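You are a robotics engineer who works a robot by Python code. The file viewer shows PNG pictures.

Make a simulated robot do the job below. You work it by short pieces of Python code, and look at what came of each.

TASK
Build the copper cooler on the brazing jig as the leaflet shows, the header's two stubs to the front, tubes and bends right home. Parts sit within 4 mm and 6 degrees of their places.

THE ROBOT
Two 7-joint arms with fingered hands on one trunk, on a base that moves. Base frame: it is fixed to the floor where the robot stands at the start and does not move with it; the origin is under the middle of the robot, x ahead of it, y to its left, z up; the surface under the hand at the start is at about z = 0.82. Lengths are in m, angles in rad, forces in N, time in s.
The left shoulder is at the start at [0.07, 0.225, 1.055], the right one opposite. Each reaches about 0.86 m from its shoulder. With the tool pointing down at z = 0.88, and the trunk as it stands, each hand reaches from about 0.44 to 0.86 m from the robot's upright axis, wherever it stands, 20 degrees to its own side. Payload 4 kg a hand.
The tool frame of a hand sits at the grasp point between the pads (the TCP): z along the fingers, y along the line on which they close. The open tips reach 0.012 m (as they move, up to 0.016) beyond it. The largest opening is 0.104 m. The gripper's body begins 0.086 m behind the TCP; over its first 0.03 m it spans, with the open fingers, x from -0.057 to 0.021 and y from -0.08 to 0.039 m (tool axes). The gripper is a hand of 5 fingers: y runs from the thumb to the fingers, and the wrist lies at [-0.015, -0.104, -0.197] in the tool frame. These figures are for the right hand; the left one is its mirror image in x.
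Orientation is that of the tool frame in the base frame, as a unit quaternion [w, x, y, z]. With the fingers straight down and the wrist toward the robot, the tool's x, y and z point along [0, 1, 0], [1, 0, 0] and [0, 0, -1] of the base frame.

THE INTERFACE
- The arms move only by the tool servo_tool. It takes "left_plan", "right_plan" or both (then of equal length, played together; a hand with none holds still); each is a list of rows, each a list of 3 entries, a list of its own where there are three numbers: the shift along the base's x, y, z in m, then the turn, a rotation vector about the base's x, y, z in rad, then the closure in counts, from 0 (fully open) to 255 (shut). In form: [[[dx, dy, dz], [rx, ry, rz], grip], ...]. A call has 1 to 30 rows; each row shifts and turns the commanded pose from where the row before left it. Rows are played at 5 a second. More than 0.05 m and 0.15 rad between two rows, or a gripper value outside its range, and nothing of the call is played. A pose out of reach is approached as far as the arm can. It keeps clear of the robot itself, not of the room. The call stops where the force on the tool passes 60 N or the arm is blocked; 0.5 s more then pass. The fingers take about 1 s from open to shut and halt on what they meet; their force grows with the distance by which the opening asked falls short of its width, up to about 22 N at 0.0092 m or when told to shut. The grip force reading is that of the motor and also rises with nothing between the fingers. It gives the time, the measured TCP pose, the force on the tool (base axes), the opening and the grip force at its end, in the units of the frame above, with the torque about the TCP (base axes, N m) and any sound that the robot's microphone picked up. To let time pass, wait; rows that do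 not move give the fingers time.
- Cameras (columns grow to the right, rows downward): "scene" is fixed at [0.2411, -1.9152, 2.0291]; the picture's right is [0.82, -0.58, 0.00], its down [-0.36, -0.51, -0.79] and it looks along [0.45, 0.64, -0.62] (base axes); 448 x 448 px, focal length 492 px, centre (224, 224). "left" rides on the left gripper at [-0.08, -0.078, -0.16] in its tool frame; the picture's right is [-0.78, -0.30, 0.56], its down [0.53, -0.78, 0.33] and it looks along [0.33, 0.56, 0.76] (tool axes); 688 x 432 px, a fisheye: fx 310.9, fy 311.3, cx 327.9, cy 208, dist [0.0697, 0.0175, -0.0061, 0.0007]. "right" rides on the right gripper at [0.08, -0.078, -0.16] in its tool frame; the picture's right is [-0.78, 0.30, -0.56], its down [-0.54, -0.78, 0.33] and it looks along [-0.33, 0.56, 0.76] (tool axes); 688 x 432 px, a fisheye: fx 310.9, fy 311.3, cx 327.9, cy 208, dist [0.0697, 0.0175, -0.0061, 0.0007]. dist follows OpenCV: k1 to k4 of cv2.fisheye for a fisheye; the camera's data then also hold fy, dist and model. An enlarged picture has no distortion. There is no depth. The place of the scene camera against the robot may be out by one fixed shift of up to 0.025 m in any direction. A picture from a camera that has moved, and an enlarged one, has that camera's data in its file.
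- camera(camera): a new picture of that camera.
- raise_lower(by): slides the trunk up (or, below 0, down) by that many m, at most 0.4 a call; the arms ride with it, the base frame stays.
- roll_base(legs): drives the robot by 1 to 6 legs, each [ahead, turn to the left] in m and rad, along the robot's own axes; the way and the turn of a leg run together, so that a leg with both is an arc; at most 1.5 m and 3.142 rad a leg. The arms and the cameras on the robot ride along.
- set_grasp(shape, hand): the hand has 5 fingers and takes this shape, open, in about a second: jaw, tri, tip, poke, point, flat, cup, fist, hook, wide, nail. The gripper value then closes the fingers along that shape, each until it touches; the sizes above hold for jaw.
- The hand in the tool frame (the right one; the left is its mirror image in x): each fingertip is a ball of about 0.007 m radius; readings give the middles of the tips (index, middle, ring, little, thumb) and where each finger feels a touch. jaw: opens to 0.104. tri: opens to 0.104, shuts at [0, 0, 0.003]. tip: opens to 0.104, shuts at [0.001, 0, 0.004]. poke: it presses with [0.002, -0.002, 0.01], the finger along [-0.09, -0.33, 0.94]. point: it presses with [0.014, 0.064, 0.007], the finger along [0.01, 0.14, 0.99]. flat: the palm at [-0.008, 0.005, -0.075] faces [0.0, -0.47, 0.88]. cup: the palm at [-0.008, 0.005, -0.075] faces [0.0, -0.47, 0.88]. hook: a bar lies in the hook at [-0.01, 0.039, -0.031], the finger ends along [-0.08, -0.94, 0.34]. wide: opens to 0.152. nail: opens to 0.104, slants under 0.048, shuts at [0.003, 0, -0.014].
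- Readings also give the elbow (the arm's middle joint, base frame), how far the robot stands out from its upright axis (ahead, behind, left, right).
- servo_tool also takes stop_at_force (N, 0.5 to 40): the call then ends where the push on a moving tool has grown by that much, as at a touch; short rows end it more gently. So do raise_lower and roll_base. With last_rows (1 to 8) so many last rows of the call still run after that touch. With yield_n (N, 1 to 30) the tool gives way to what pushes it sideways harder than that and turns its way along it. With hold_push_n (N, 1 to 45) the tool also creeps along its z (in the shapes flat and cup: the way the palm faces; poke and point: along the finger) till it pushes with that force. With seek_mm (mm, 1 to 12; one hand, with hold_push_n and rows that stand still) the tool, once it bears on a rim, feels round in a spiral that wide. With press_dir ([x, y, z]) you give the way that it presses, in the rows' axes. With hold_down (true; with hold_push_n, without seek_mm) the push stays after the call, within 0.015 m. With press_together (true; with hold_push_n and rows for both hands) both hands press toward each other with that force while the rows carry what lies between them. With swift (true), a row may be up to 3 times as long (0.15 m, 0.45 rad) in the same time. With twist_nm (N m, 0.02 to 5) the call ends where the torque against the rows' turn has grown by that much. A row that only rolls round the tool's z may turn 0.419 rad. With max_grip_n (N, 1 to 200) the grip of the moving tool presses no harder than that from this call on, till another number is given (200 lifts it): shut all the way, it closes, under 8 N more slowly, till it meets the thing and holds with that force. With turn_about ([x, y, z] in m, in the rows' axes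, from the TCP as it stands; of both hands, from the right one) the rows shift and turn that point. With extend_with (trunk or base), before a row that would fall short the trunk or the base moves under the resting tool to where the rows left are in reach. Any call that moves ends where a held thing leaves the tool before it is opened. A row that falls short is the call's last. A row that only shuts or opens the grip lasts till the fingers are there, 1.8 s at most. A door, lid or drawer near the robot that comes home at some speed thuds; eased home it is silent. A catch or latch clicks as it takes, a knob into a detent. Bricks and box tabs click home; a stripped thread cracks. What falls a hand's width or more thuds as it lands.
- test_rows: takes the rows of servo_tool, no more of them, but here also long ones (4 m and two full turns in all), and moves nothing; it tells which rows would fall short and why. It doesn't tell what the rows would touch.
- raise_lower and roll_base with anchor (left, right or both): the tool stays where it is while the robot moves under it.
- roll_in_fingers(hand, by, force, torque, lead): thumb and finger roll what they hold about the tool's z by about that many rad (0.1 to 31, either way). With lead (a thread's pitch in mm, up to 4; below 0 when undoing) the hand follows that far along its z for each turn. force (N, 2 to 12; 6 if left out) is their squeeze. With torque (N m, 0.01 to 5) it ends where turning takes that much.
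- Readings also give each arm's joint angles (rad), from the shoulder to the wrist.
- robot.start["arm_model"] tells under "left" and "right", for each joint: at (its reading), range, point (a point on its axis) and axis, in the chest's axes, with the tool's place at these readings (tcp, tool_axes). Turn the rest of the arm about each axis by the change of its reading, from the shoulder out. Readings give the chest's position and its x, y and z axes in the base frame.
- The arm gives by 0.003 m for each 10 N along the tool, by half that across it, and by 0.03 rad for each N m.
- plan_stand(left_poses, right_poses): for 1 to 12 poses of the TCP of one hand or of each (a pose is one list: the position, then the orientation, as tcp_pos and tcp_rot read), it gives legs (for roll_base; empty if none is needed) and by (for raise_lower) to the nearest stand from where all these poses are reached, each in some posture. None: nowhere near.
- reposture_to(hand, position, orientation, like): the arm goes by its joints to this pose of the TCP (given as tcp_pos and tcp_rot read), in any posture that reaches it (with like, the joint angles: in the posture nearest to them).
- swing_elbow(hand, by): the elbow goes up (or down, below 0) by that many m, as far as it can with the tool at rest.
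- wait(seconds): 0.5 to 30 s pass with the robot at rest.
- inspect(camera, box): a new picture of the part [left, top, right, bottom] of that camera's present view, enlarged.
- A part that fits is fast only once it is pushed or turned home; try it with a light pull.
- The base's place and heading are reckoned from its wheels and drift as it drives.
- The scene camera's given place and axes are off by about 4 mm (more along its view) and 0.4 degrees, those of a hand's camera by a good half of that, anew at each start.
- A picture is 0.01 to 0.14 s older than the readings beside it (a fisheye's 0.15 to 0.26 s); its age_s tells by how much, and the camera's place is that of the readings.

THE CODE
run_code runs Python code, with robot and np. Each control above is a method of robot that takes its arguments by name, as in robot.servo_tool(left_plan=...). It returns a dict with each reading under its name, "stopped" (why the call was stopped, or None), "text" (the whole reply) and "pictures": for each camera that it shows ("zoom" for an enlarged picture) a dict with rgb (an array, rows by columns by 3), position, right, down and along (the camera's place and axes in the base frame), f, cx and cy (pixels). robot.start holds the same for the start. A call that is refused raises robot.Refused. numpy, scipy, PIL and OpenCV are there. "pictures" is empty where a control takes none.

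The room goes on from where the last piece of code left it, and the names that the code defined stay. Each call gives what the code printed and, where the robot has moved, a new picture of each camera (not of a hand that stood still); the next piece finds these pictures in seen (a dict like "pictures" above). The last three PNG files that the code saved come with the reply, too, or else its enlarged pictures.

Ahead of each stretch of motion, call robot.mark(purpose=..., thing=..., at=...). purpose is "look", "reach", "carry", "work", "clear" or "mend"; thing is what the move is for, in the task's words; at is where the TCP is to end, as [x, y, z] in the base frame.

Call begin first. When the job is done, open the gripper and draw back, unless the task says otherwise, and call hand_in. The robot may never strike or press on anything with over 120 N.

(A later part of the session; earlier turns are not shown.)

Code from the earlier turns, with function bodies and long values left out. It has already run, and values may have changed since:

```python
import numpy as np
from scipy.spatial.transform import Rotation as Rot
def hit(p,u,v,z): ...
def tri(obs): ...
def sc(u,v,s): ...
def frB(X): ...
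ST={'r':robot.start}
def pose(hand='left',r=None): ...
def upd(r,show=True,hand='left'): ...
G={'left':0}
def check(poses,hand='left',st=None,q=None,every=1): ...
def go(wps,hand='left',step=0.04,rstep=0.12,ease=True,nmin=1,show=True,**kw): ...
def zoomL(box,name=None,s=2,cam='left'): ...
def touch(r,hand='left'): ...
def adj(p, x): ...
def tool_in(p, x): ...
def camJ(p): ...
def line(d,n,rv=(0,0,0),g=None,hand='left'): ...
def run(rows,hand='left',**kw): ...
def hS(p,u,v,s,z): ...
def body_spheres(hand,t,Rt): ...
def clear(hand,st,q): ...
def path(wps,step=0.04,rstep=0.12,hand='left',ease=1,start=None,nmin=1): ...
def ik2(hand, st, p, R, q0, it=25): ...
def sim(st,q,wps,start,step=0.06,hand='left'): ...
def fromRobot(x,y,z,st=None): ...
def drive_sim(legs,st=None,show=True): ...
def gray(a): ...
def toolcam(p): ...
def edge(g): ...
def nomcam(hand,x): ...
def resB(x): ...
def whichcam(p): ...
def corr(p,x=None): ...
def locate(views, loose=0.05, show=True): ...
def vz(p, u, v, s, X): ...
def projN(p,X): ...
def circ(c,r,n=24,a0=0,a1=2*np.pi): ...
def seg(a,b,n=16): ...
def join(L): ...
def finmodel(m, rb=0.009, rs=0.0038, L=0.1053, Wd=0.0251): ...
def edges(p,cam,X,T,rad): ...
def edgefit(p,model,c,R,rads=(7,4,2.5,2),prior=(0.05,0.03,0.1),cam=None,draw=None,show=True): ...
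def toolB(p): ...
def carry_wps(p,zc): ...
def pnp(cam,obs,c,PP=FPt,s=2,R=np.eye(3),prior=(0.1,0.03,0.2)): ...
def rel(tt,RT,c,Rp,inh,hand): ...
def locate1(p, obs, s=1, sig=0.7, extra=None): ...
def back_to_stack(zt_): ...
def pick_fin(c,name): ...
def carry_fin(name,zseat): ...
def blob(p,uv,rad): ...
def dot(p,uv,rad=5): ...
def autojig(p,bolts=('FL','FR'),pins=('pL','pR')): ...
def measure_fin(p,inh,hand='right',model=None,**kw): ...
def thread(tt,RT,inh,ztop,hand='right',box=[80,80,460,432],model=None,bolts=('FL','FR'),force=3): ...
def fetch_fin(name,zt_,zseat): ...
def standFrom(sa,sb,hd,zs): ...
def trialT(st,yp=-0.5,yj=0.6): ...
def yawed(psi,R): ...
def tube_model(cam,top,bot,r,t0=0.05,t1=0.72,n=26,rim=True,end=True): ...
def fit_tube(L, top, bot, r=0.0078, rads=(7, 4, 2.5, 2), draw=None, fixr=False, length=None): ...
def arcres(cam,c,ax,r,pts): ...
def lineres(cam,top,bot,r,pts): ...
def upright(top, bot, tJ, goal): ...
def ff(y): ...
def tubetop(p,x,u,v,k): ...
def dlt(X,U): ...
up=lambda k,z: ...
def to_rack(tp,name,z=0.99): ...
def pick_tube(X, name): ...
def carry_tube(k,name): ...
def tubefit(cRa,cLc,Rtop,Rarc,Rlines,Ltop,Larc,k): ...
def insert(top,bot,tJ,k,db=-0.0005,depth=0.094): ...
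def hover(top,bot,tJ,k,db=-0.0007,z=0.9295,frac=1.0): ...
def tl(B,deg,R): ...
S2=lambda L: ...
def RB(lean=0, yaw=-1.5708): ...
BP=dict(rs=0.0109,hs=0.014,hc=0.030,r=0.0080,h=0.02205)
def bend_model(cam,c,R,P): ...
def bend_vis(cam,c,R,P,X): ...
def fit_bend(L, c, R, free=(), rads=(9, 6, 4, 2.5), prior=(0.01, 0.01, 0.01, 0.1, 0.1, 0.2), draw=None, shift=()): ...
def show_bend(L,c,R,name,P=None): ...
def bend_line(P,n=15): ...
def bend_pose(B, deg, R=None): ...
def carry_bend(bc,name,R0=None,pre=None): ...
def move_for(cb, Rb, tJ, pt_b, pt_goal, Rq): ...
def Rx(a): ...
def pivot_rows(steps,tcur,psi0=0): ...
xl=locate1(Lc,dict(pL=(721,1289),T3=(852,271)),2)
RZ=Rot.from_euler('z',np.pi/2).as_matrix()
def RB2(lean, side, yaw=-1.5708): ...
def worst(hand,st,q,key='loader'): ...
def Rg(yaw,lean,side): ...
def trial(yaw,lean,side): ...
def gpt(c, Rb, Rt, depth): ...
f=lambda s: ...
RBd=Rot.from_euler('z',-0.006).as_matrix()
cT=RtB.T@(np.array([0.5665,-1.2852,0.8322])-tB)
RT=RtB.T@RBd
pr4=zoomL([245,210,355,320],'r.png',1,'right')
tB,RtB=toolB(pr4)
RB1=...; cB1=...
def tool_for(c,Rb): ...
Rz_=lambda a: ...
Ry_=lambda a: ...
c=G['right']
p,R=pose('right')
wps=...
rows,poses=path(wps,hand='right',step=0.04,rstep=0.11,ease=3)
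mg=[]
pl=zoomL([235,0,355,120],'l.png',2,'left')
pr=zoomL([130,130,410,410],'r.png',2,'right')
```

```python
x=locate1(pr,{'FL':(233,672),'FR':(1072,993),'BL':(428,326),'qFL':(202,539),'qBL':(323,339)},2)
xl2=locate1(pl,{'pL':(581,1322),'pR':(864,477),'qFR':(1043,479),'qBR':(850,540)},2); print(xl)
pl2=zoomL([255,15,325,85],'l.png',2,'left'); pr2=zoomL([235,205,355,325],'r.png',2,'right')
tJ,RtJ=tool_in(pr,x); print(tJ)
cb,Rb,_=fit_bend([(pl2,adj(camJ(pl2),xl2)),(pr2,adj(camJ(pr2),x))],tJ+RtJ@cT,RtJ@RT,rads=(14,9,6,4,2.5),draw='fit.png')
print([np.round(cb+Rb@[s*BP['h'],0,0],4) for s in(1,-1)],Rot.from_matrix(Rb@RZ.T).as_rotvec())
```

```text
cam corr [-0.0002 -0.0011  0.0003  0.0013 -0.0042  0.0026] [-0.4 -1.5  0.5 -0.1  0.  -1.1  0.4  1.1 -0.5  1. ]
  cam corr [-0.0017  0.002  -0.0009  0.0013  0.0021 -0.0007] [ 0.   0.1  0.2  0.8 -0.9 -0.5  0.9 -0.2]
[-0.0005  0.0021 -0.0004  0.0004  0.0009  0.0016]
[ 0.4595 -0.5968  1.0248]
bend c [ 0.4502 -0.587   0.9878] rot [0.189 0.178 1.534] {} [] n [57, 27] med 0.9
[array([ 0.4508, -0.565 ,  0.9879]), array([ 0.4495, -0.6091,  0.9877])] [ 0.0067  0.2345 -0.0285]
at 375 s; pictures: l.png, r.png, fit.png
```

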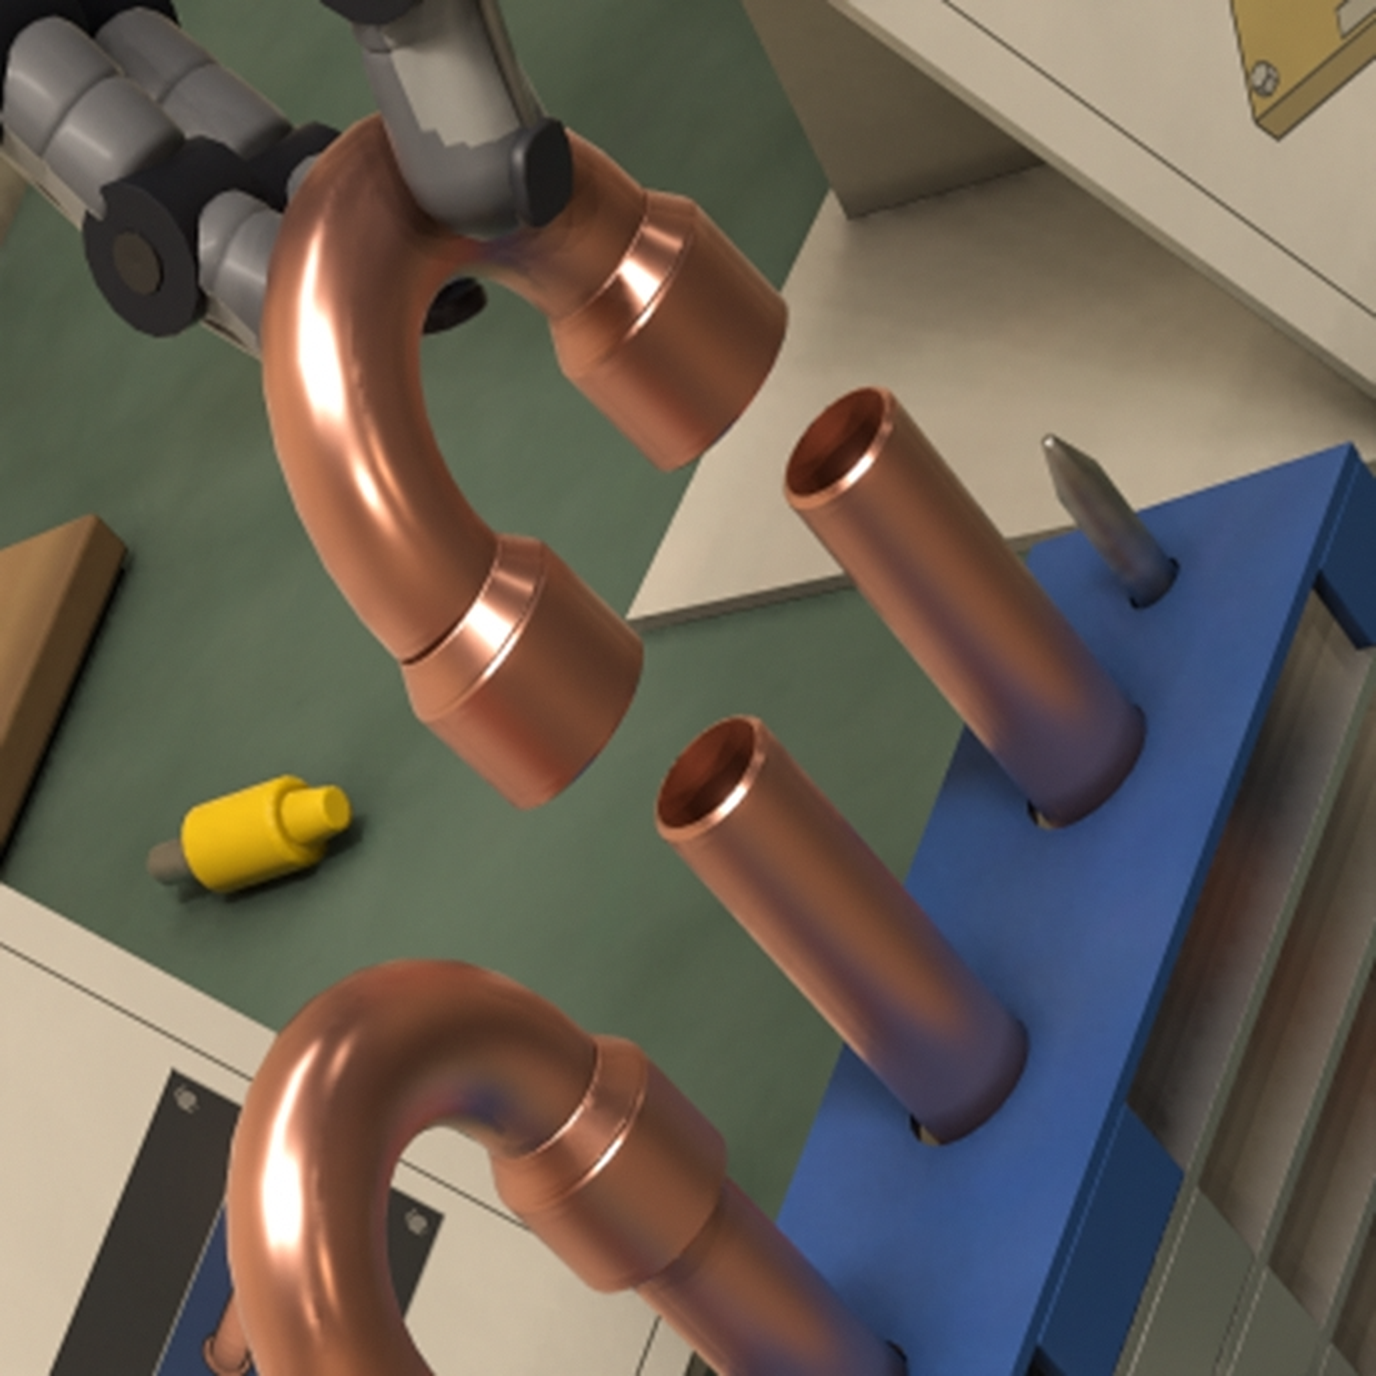

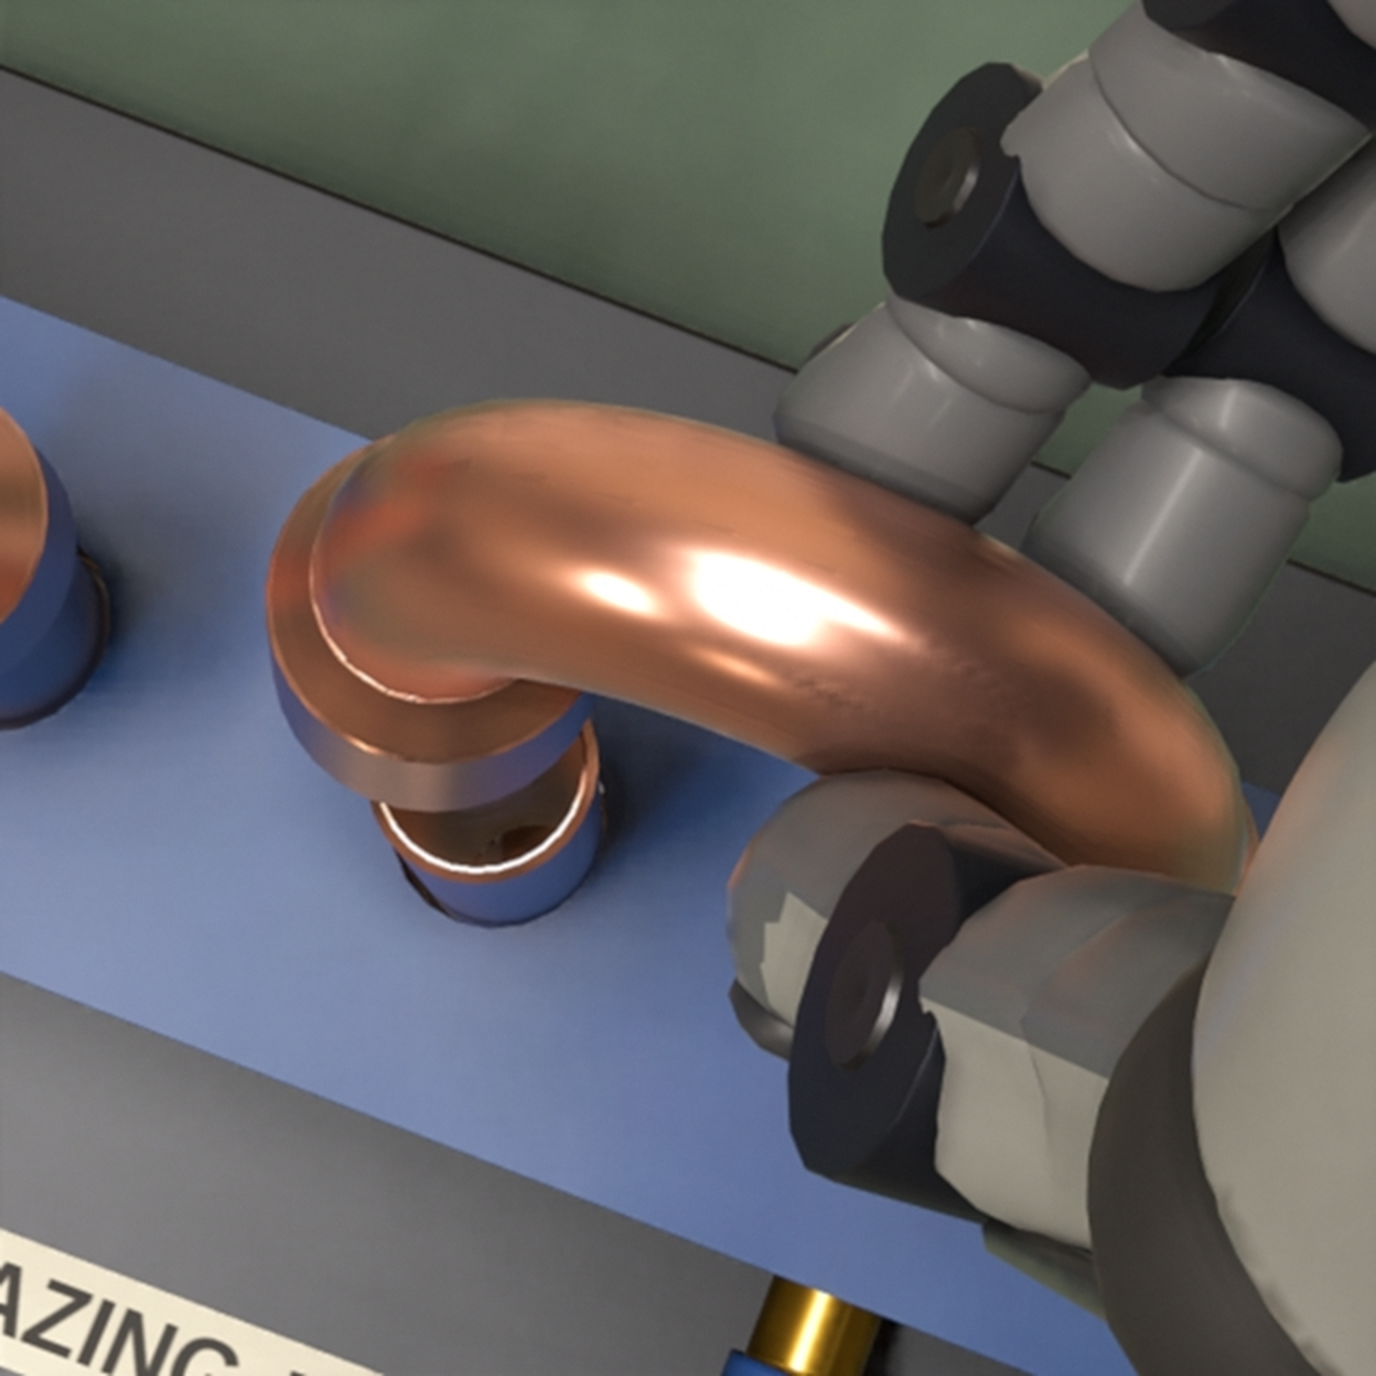

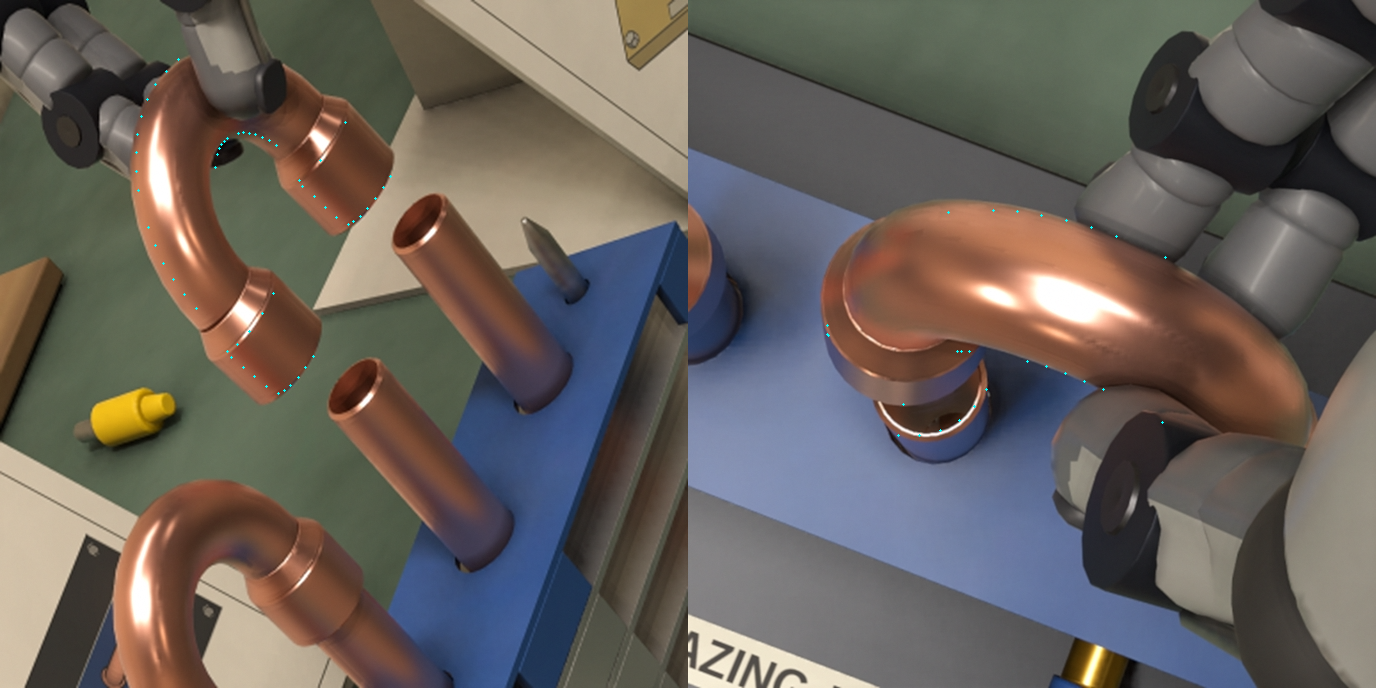

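```python
cl=adj(camJ(pl2),xl2); cr=adj(camJ(pr2),x)
cb,Rb,_=fit_bend([(pl2,cl)],[0.4535,-0.5865,0.9878],Ry_(0.16)@RZ,rads=(16,12,9,6,4,2.5),prior=(0.003,0.01,0.01,0.1,0.1,0.1))
cb,Rb,_=fit_bend([(pl2,cl),(pr2,cr)],cb,Rb,rads=(12,9,6,4,2.5),draw='fit.png')
print([np.round(cb+Rb@[s*BP['h'],0,0],4) for s in(1,-1)],Rot.from_matrix(Rb@RZ.T).as_rotvec())
print('T3',tri([(cl,*sc(711,778,2)),(cr,*sc(484,770,2))]), hit(cl,*sc(711,778,2),0.9733),hit(cr,*sc(484,770,2),0.9733),'T4',hit(cl,*sc(839,447,2),0.9733))
```

```text
bend c [ 0.4529 -0.5842  0.9882] rot [0.113 0.102 1.53 ] {} [] n [89] med 0.27
bend c [ 0.4537 -0.5849  0.9878] rot [0.115 0.104 1.532] {} [] n [88, 35] med 0.47
[array([ 0.4545, -0.5629,  0.9878]), array([ 0.4529, -0.607 ,  0.9877])] [ 0.0067  0.14   -0.0357]
T3 (array([ 0.4494, -0.5674,  0.9732]), [np.float64(0.00022212059986508758), np.float64(0.00022212059986510035)]) [ 0.4495 -0.5672  0.9733] [ 0.4492 -0.5676  0.9733] T4 [ 0.4494 -0.6113  0.9733]
at 375 s; pictures: fit.png
```

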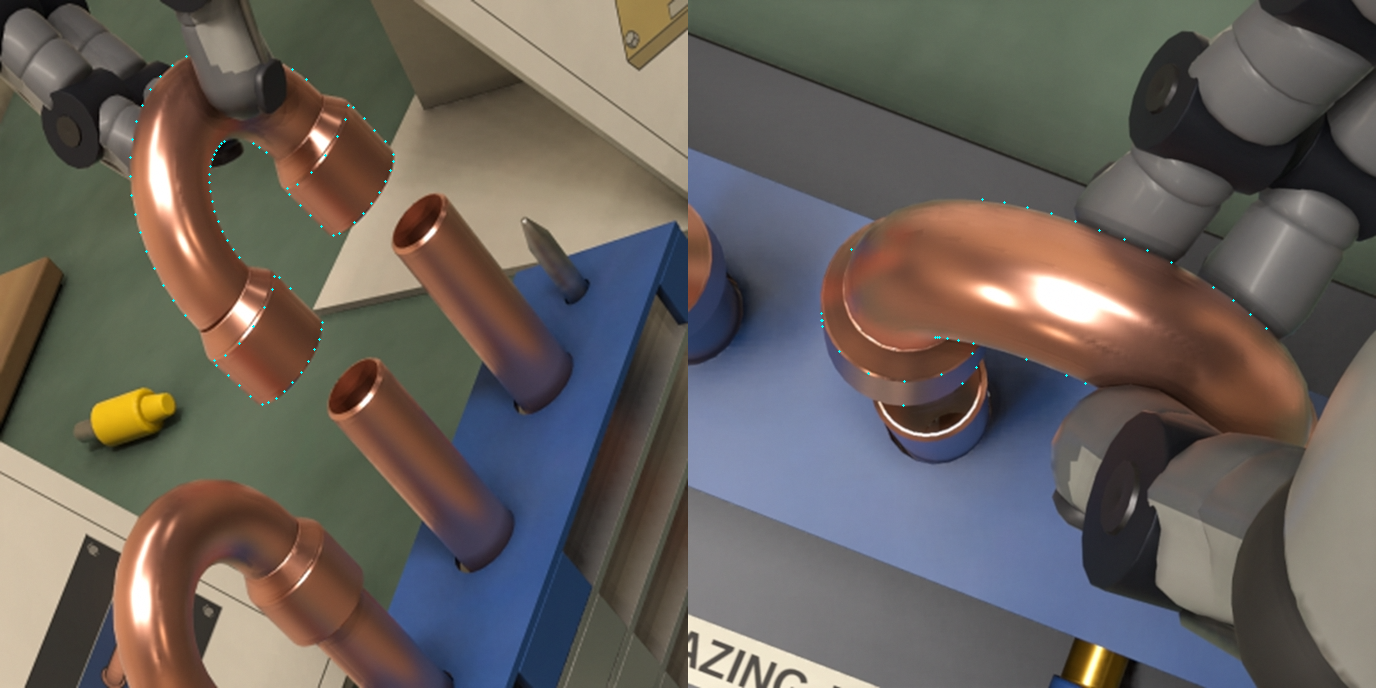

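```python
TC=np.array([0.4494,-0.5893,0.9733])
Rgoal=Ry_(0.14)@RZ; Rq=Rgoal@Rb.T
d_,rv=move_for(cb,Rb,tJ,cb,TC+[0.0022,0,0.003],Rq); print(d_,rv)
robot.mark(purpose='carry',thing='second return bend',at=list(frB(pose('right')[0]+d_+[0,0,-0.014])))
rows=line(d_*[0.7,0.7,0.45],1,rv*0.7,hand='right')+line(d_*[0.3,0.3,0.35],1,rv*0.3,hand='right')+line(d_*[0,0,0.2],1,hand='right')
r=run(rows,'right')
upd(robot.wait(seconds=0.5),False)
def meas2(c0,R0):
    global pl2,pr2,cl,cr,tJ,RtJ
    pl2=zoomL([255,15,325,85],'l.png',2,'left'); pr2=zoomL([235,205,355,325],'r.png',2,'right')
    cl=adj(camJ(pl2),xl2); cr=adj(camJ(pr2),x); tJ,RtJ=tool_in(pr2,x)
    cb,Rb,_=fit_bend([(pl2,cl)],c0,R0,rads=(14,9,6,4),prior=(0.002,0.01,0.01,0.1,0.1,0.1))
    cb,Rb,_=fit_bend([(pl2,cl),(pr2,cr)],cb,Rb,rads=(12,9,6,4,2.5),draw='fit.png')
    print([np.round(cb+Rb@[s*BP['h'],0,0],4) for s in(1,-1)],Rot.from_matrix(Rb@RZ.T).as_rotvec(),'tool',tJ)
    return cb,Rb
cb,Rb=meas2(TC+[0.0022,0,0.003],Rgoal)
```

```text
[-0.0017 -0.004  -0.0114] [-0.0041 -0.      0.036 ]
t 376.0 stop: None | tcp [ 0.4579 -0.599   1.0134] F [-0.1, 0.4, -0.1] T [-0.01, -0.01, -0.01] open 0.0134 grip 6.9
   stand [-0.051 -0.851  0.413  1.285] elbow [ 0.4245 -1.0032  1.2194] q [1.361, 0.394, -1.532, 1.688, 0.906, -1.279, 1.932] {}
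    ["right joints allow a turn about the tool's z of: [1.92, -1.047]"]
bend c [ 0.4514 -0.5882  0.9764] rot [0.119 0.109 1.576] {} [] n [89] med 0.47
bend c [ 0.4519 -0.5887  0.976 ] rot [0.123 0.113 1.577] {} [] n [90, 33] med 0.29
[array([ 0.4517, -0.5667,  0.9761]), array([ 0.4521, -0.6108,  0.9758])] [0.0061 0.15   0.009 ] tool [ 0.4586 -0.5996  1.0137]
at 376 s; pictures: scene, right, l.png, r.png, fit.png
```

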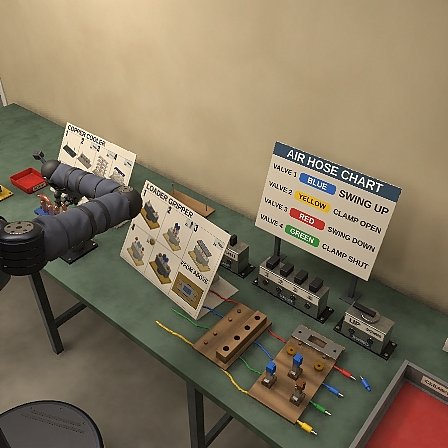

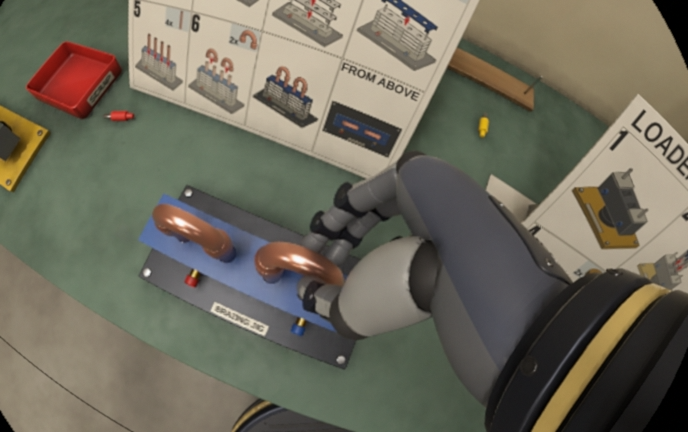

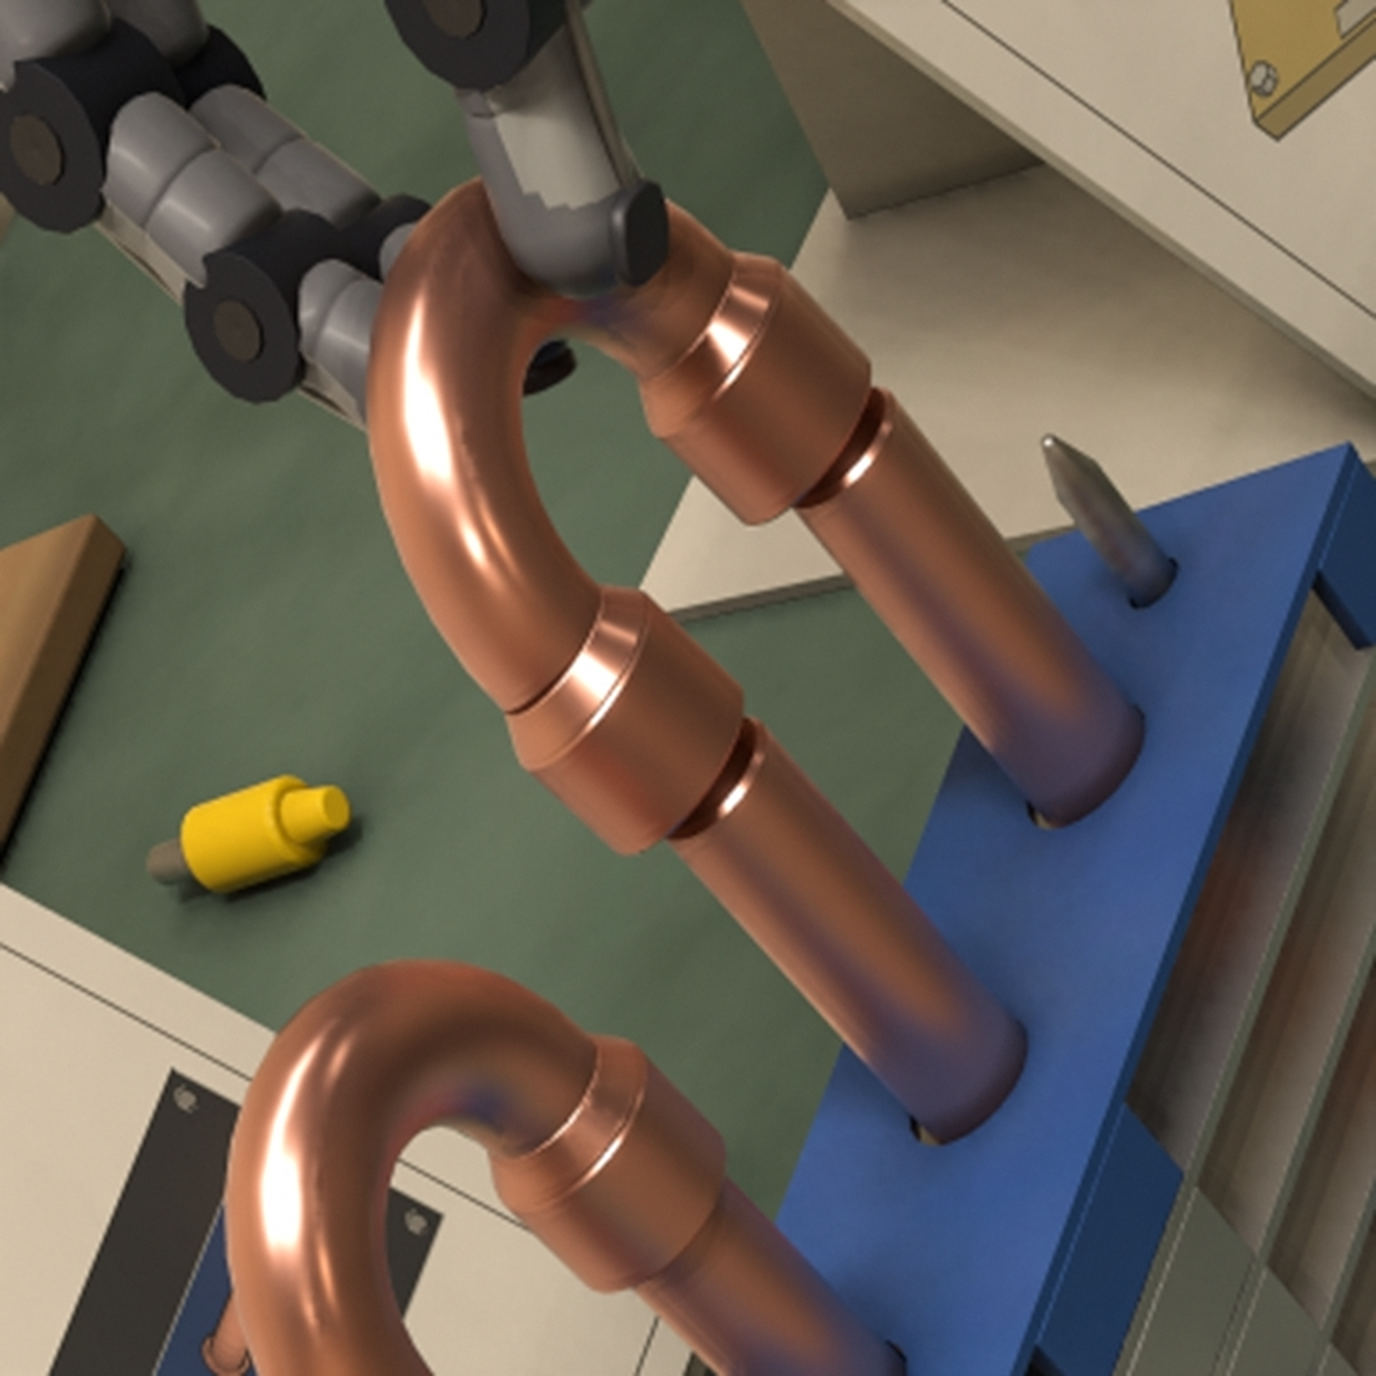

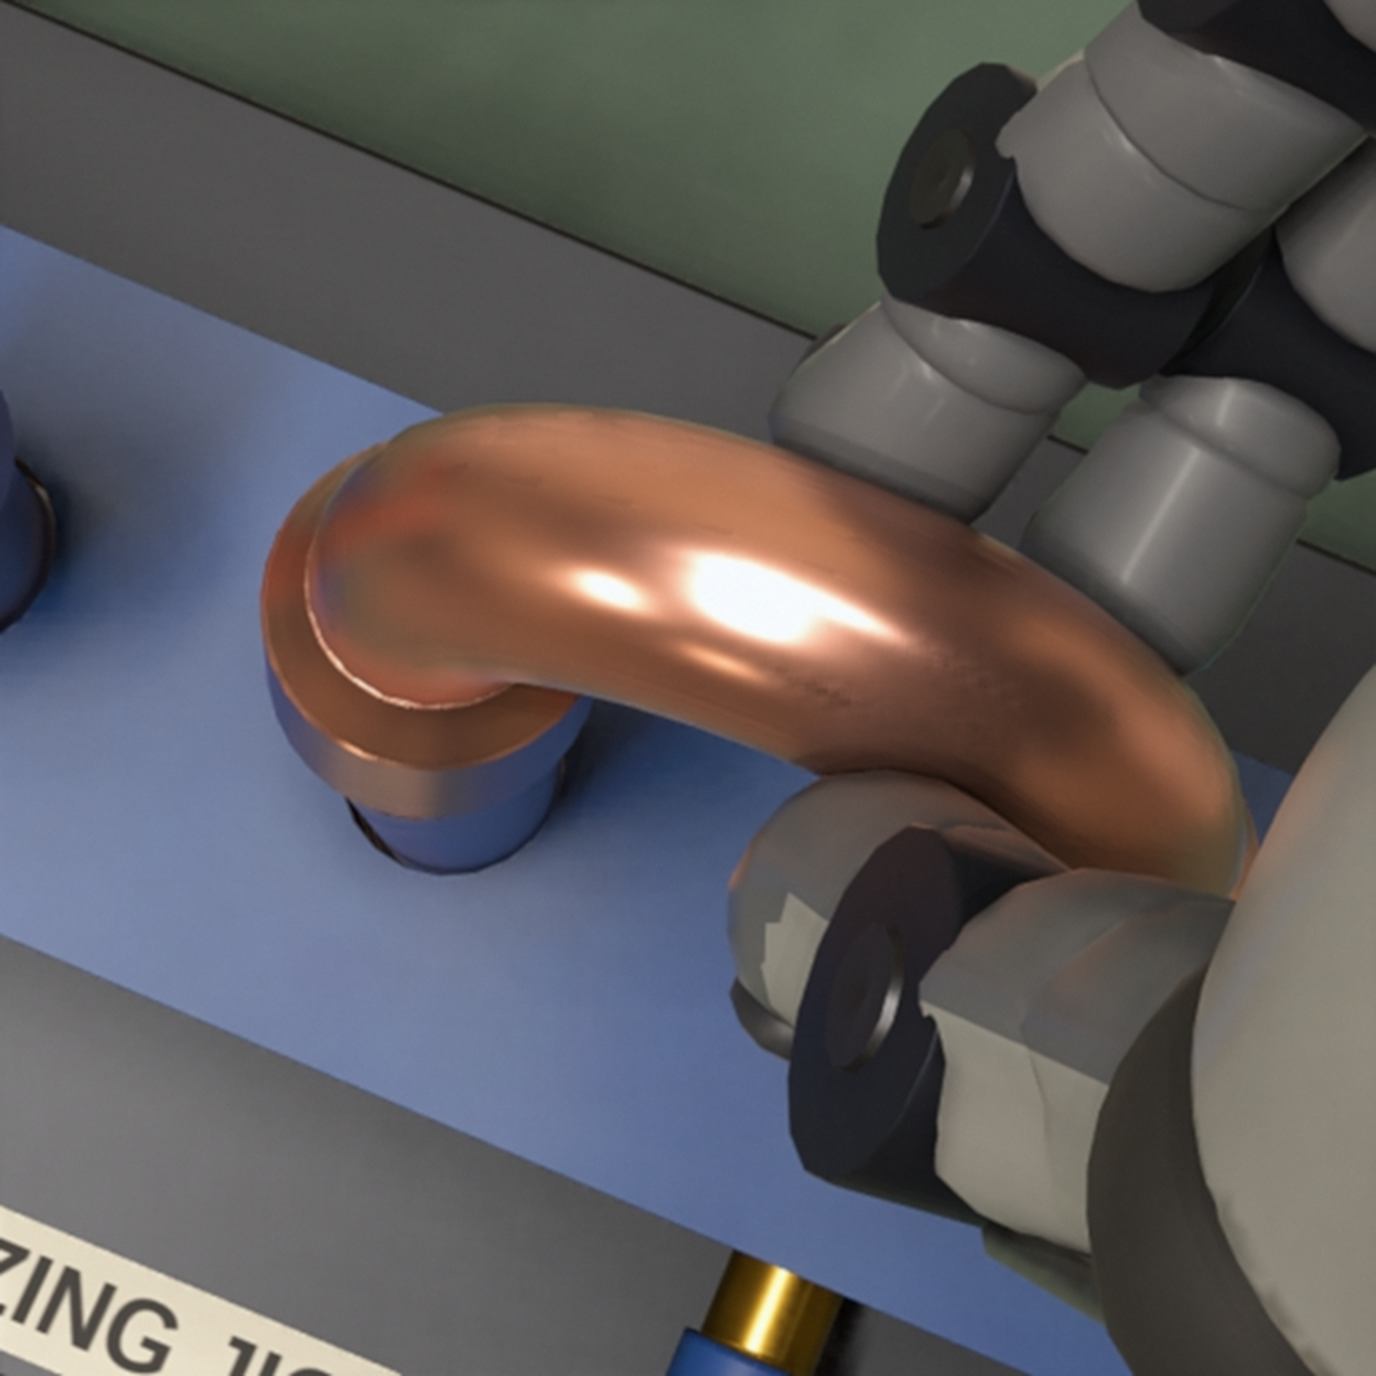

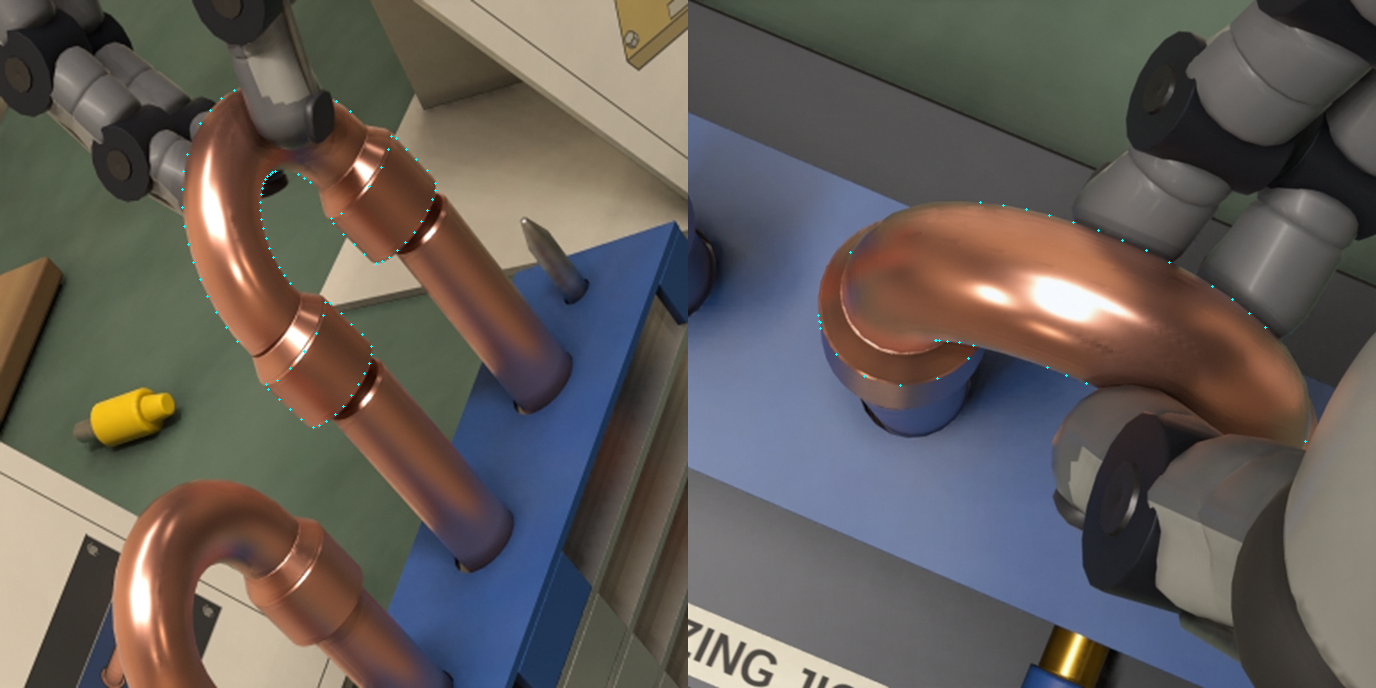

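```python
def bend_rows(seq,cb,Rb,tJ):
    rows=[]; c_,R_,t_=np.array(cb),Rb,np.array(tJ)
    for da,z,tl in seq:
        Rn=Ry_(tl)@RZ; Rq=Rn@R_.T; goal=np.array([TC[0]+da,TC[1],z])
        d_,rv=move_for(c_,R_,t_,c_,goal,Rq); rows+=line(d_,1,rv,hand='right'); c_,R_,t_=goal,Rn,t_+d_
    return rows
rows=bend_rows([(0.0015,0.974,0.15),(0.0003,0.9728,0.14),(-0.0003,0.9716,0.115),(-0.0003,0.970,0.08),(0,0.968,0.04),(0,0.966,0.01),(0,0.9635,0),(0,0.9612,0)],cb,Rb,tJ)
t_=robot.test_rows(right_plan=rows)['text']; assert t_.startswith('every'),t_
r=run(rows,'right',stop_at_force=3.3)
upd(robot.wait(seconds=0.5),True,'right')
tJ0=tJ; cT2=RtJ.T@(cb-tJ); RT2=RtJ.T@Rb
pz=zoomL([235,205,355,325],None,2,'right'); t1,R1_=tool_in(pz,x)
cb,Rb=meas2(t1+R1_@cT2,R1_@RT2)
```

```text
t 378.6 stop: None | tcp [ 0.451  -0.5996  0.9996] F [-0.7, 0.2, -0.8] T [0.0, 0.04, -0.02] open 0.0127 grip 4.9
   stand [-0.051 -0.851  0.413  1.284] elbow [ 0.4246 -0.9954  1.2147] q [1.351, 0.368, -1.611, 1.763, 0.712, -1.328, 2.049] {}
    ["right joints allow a turn about the tool's z of: [1.571, -6.283]"]
t 379.1 stop: None | tcp [ 0.451  -0.5996  0.9998] F [-0.8, 0.5, -1.5] T [0.04, 0.0, -0.02] open 0.0133 grip 6.1
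   stand [-0.051 -0.851  0.413  1.284] elbow [ 0.4246 -0.9954  1.2147] q [1.351, 0.368, -1.611, 1.763, 0.712, -1.328, 2.049] {}
bend c [ 0.4499 -0.5898  0.9616] rot [-0.03  -0.012  1.551] {} [] n [86] med 0.28
bend c [ 0.4513 -0.5911  0.9605] rot [-0.019 -0.     1.551] {} [] n [88, 37] med 0.48
[array([ 0.4517, -0.5691,  0.9602]), array([ 0.4508, -0.6132,  0.9607])] [-0.0121 -0.0127 -0.0202] tool [ 0.4517 -0.6004  1.0003]
at 379 s; pictures: scene, right, l.png, r.png, fit.png
```

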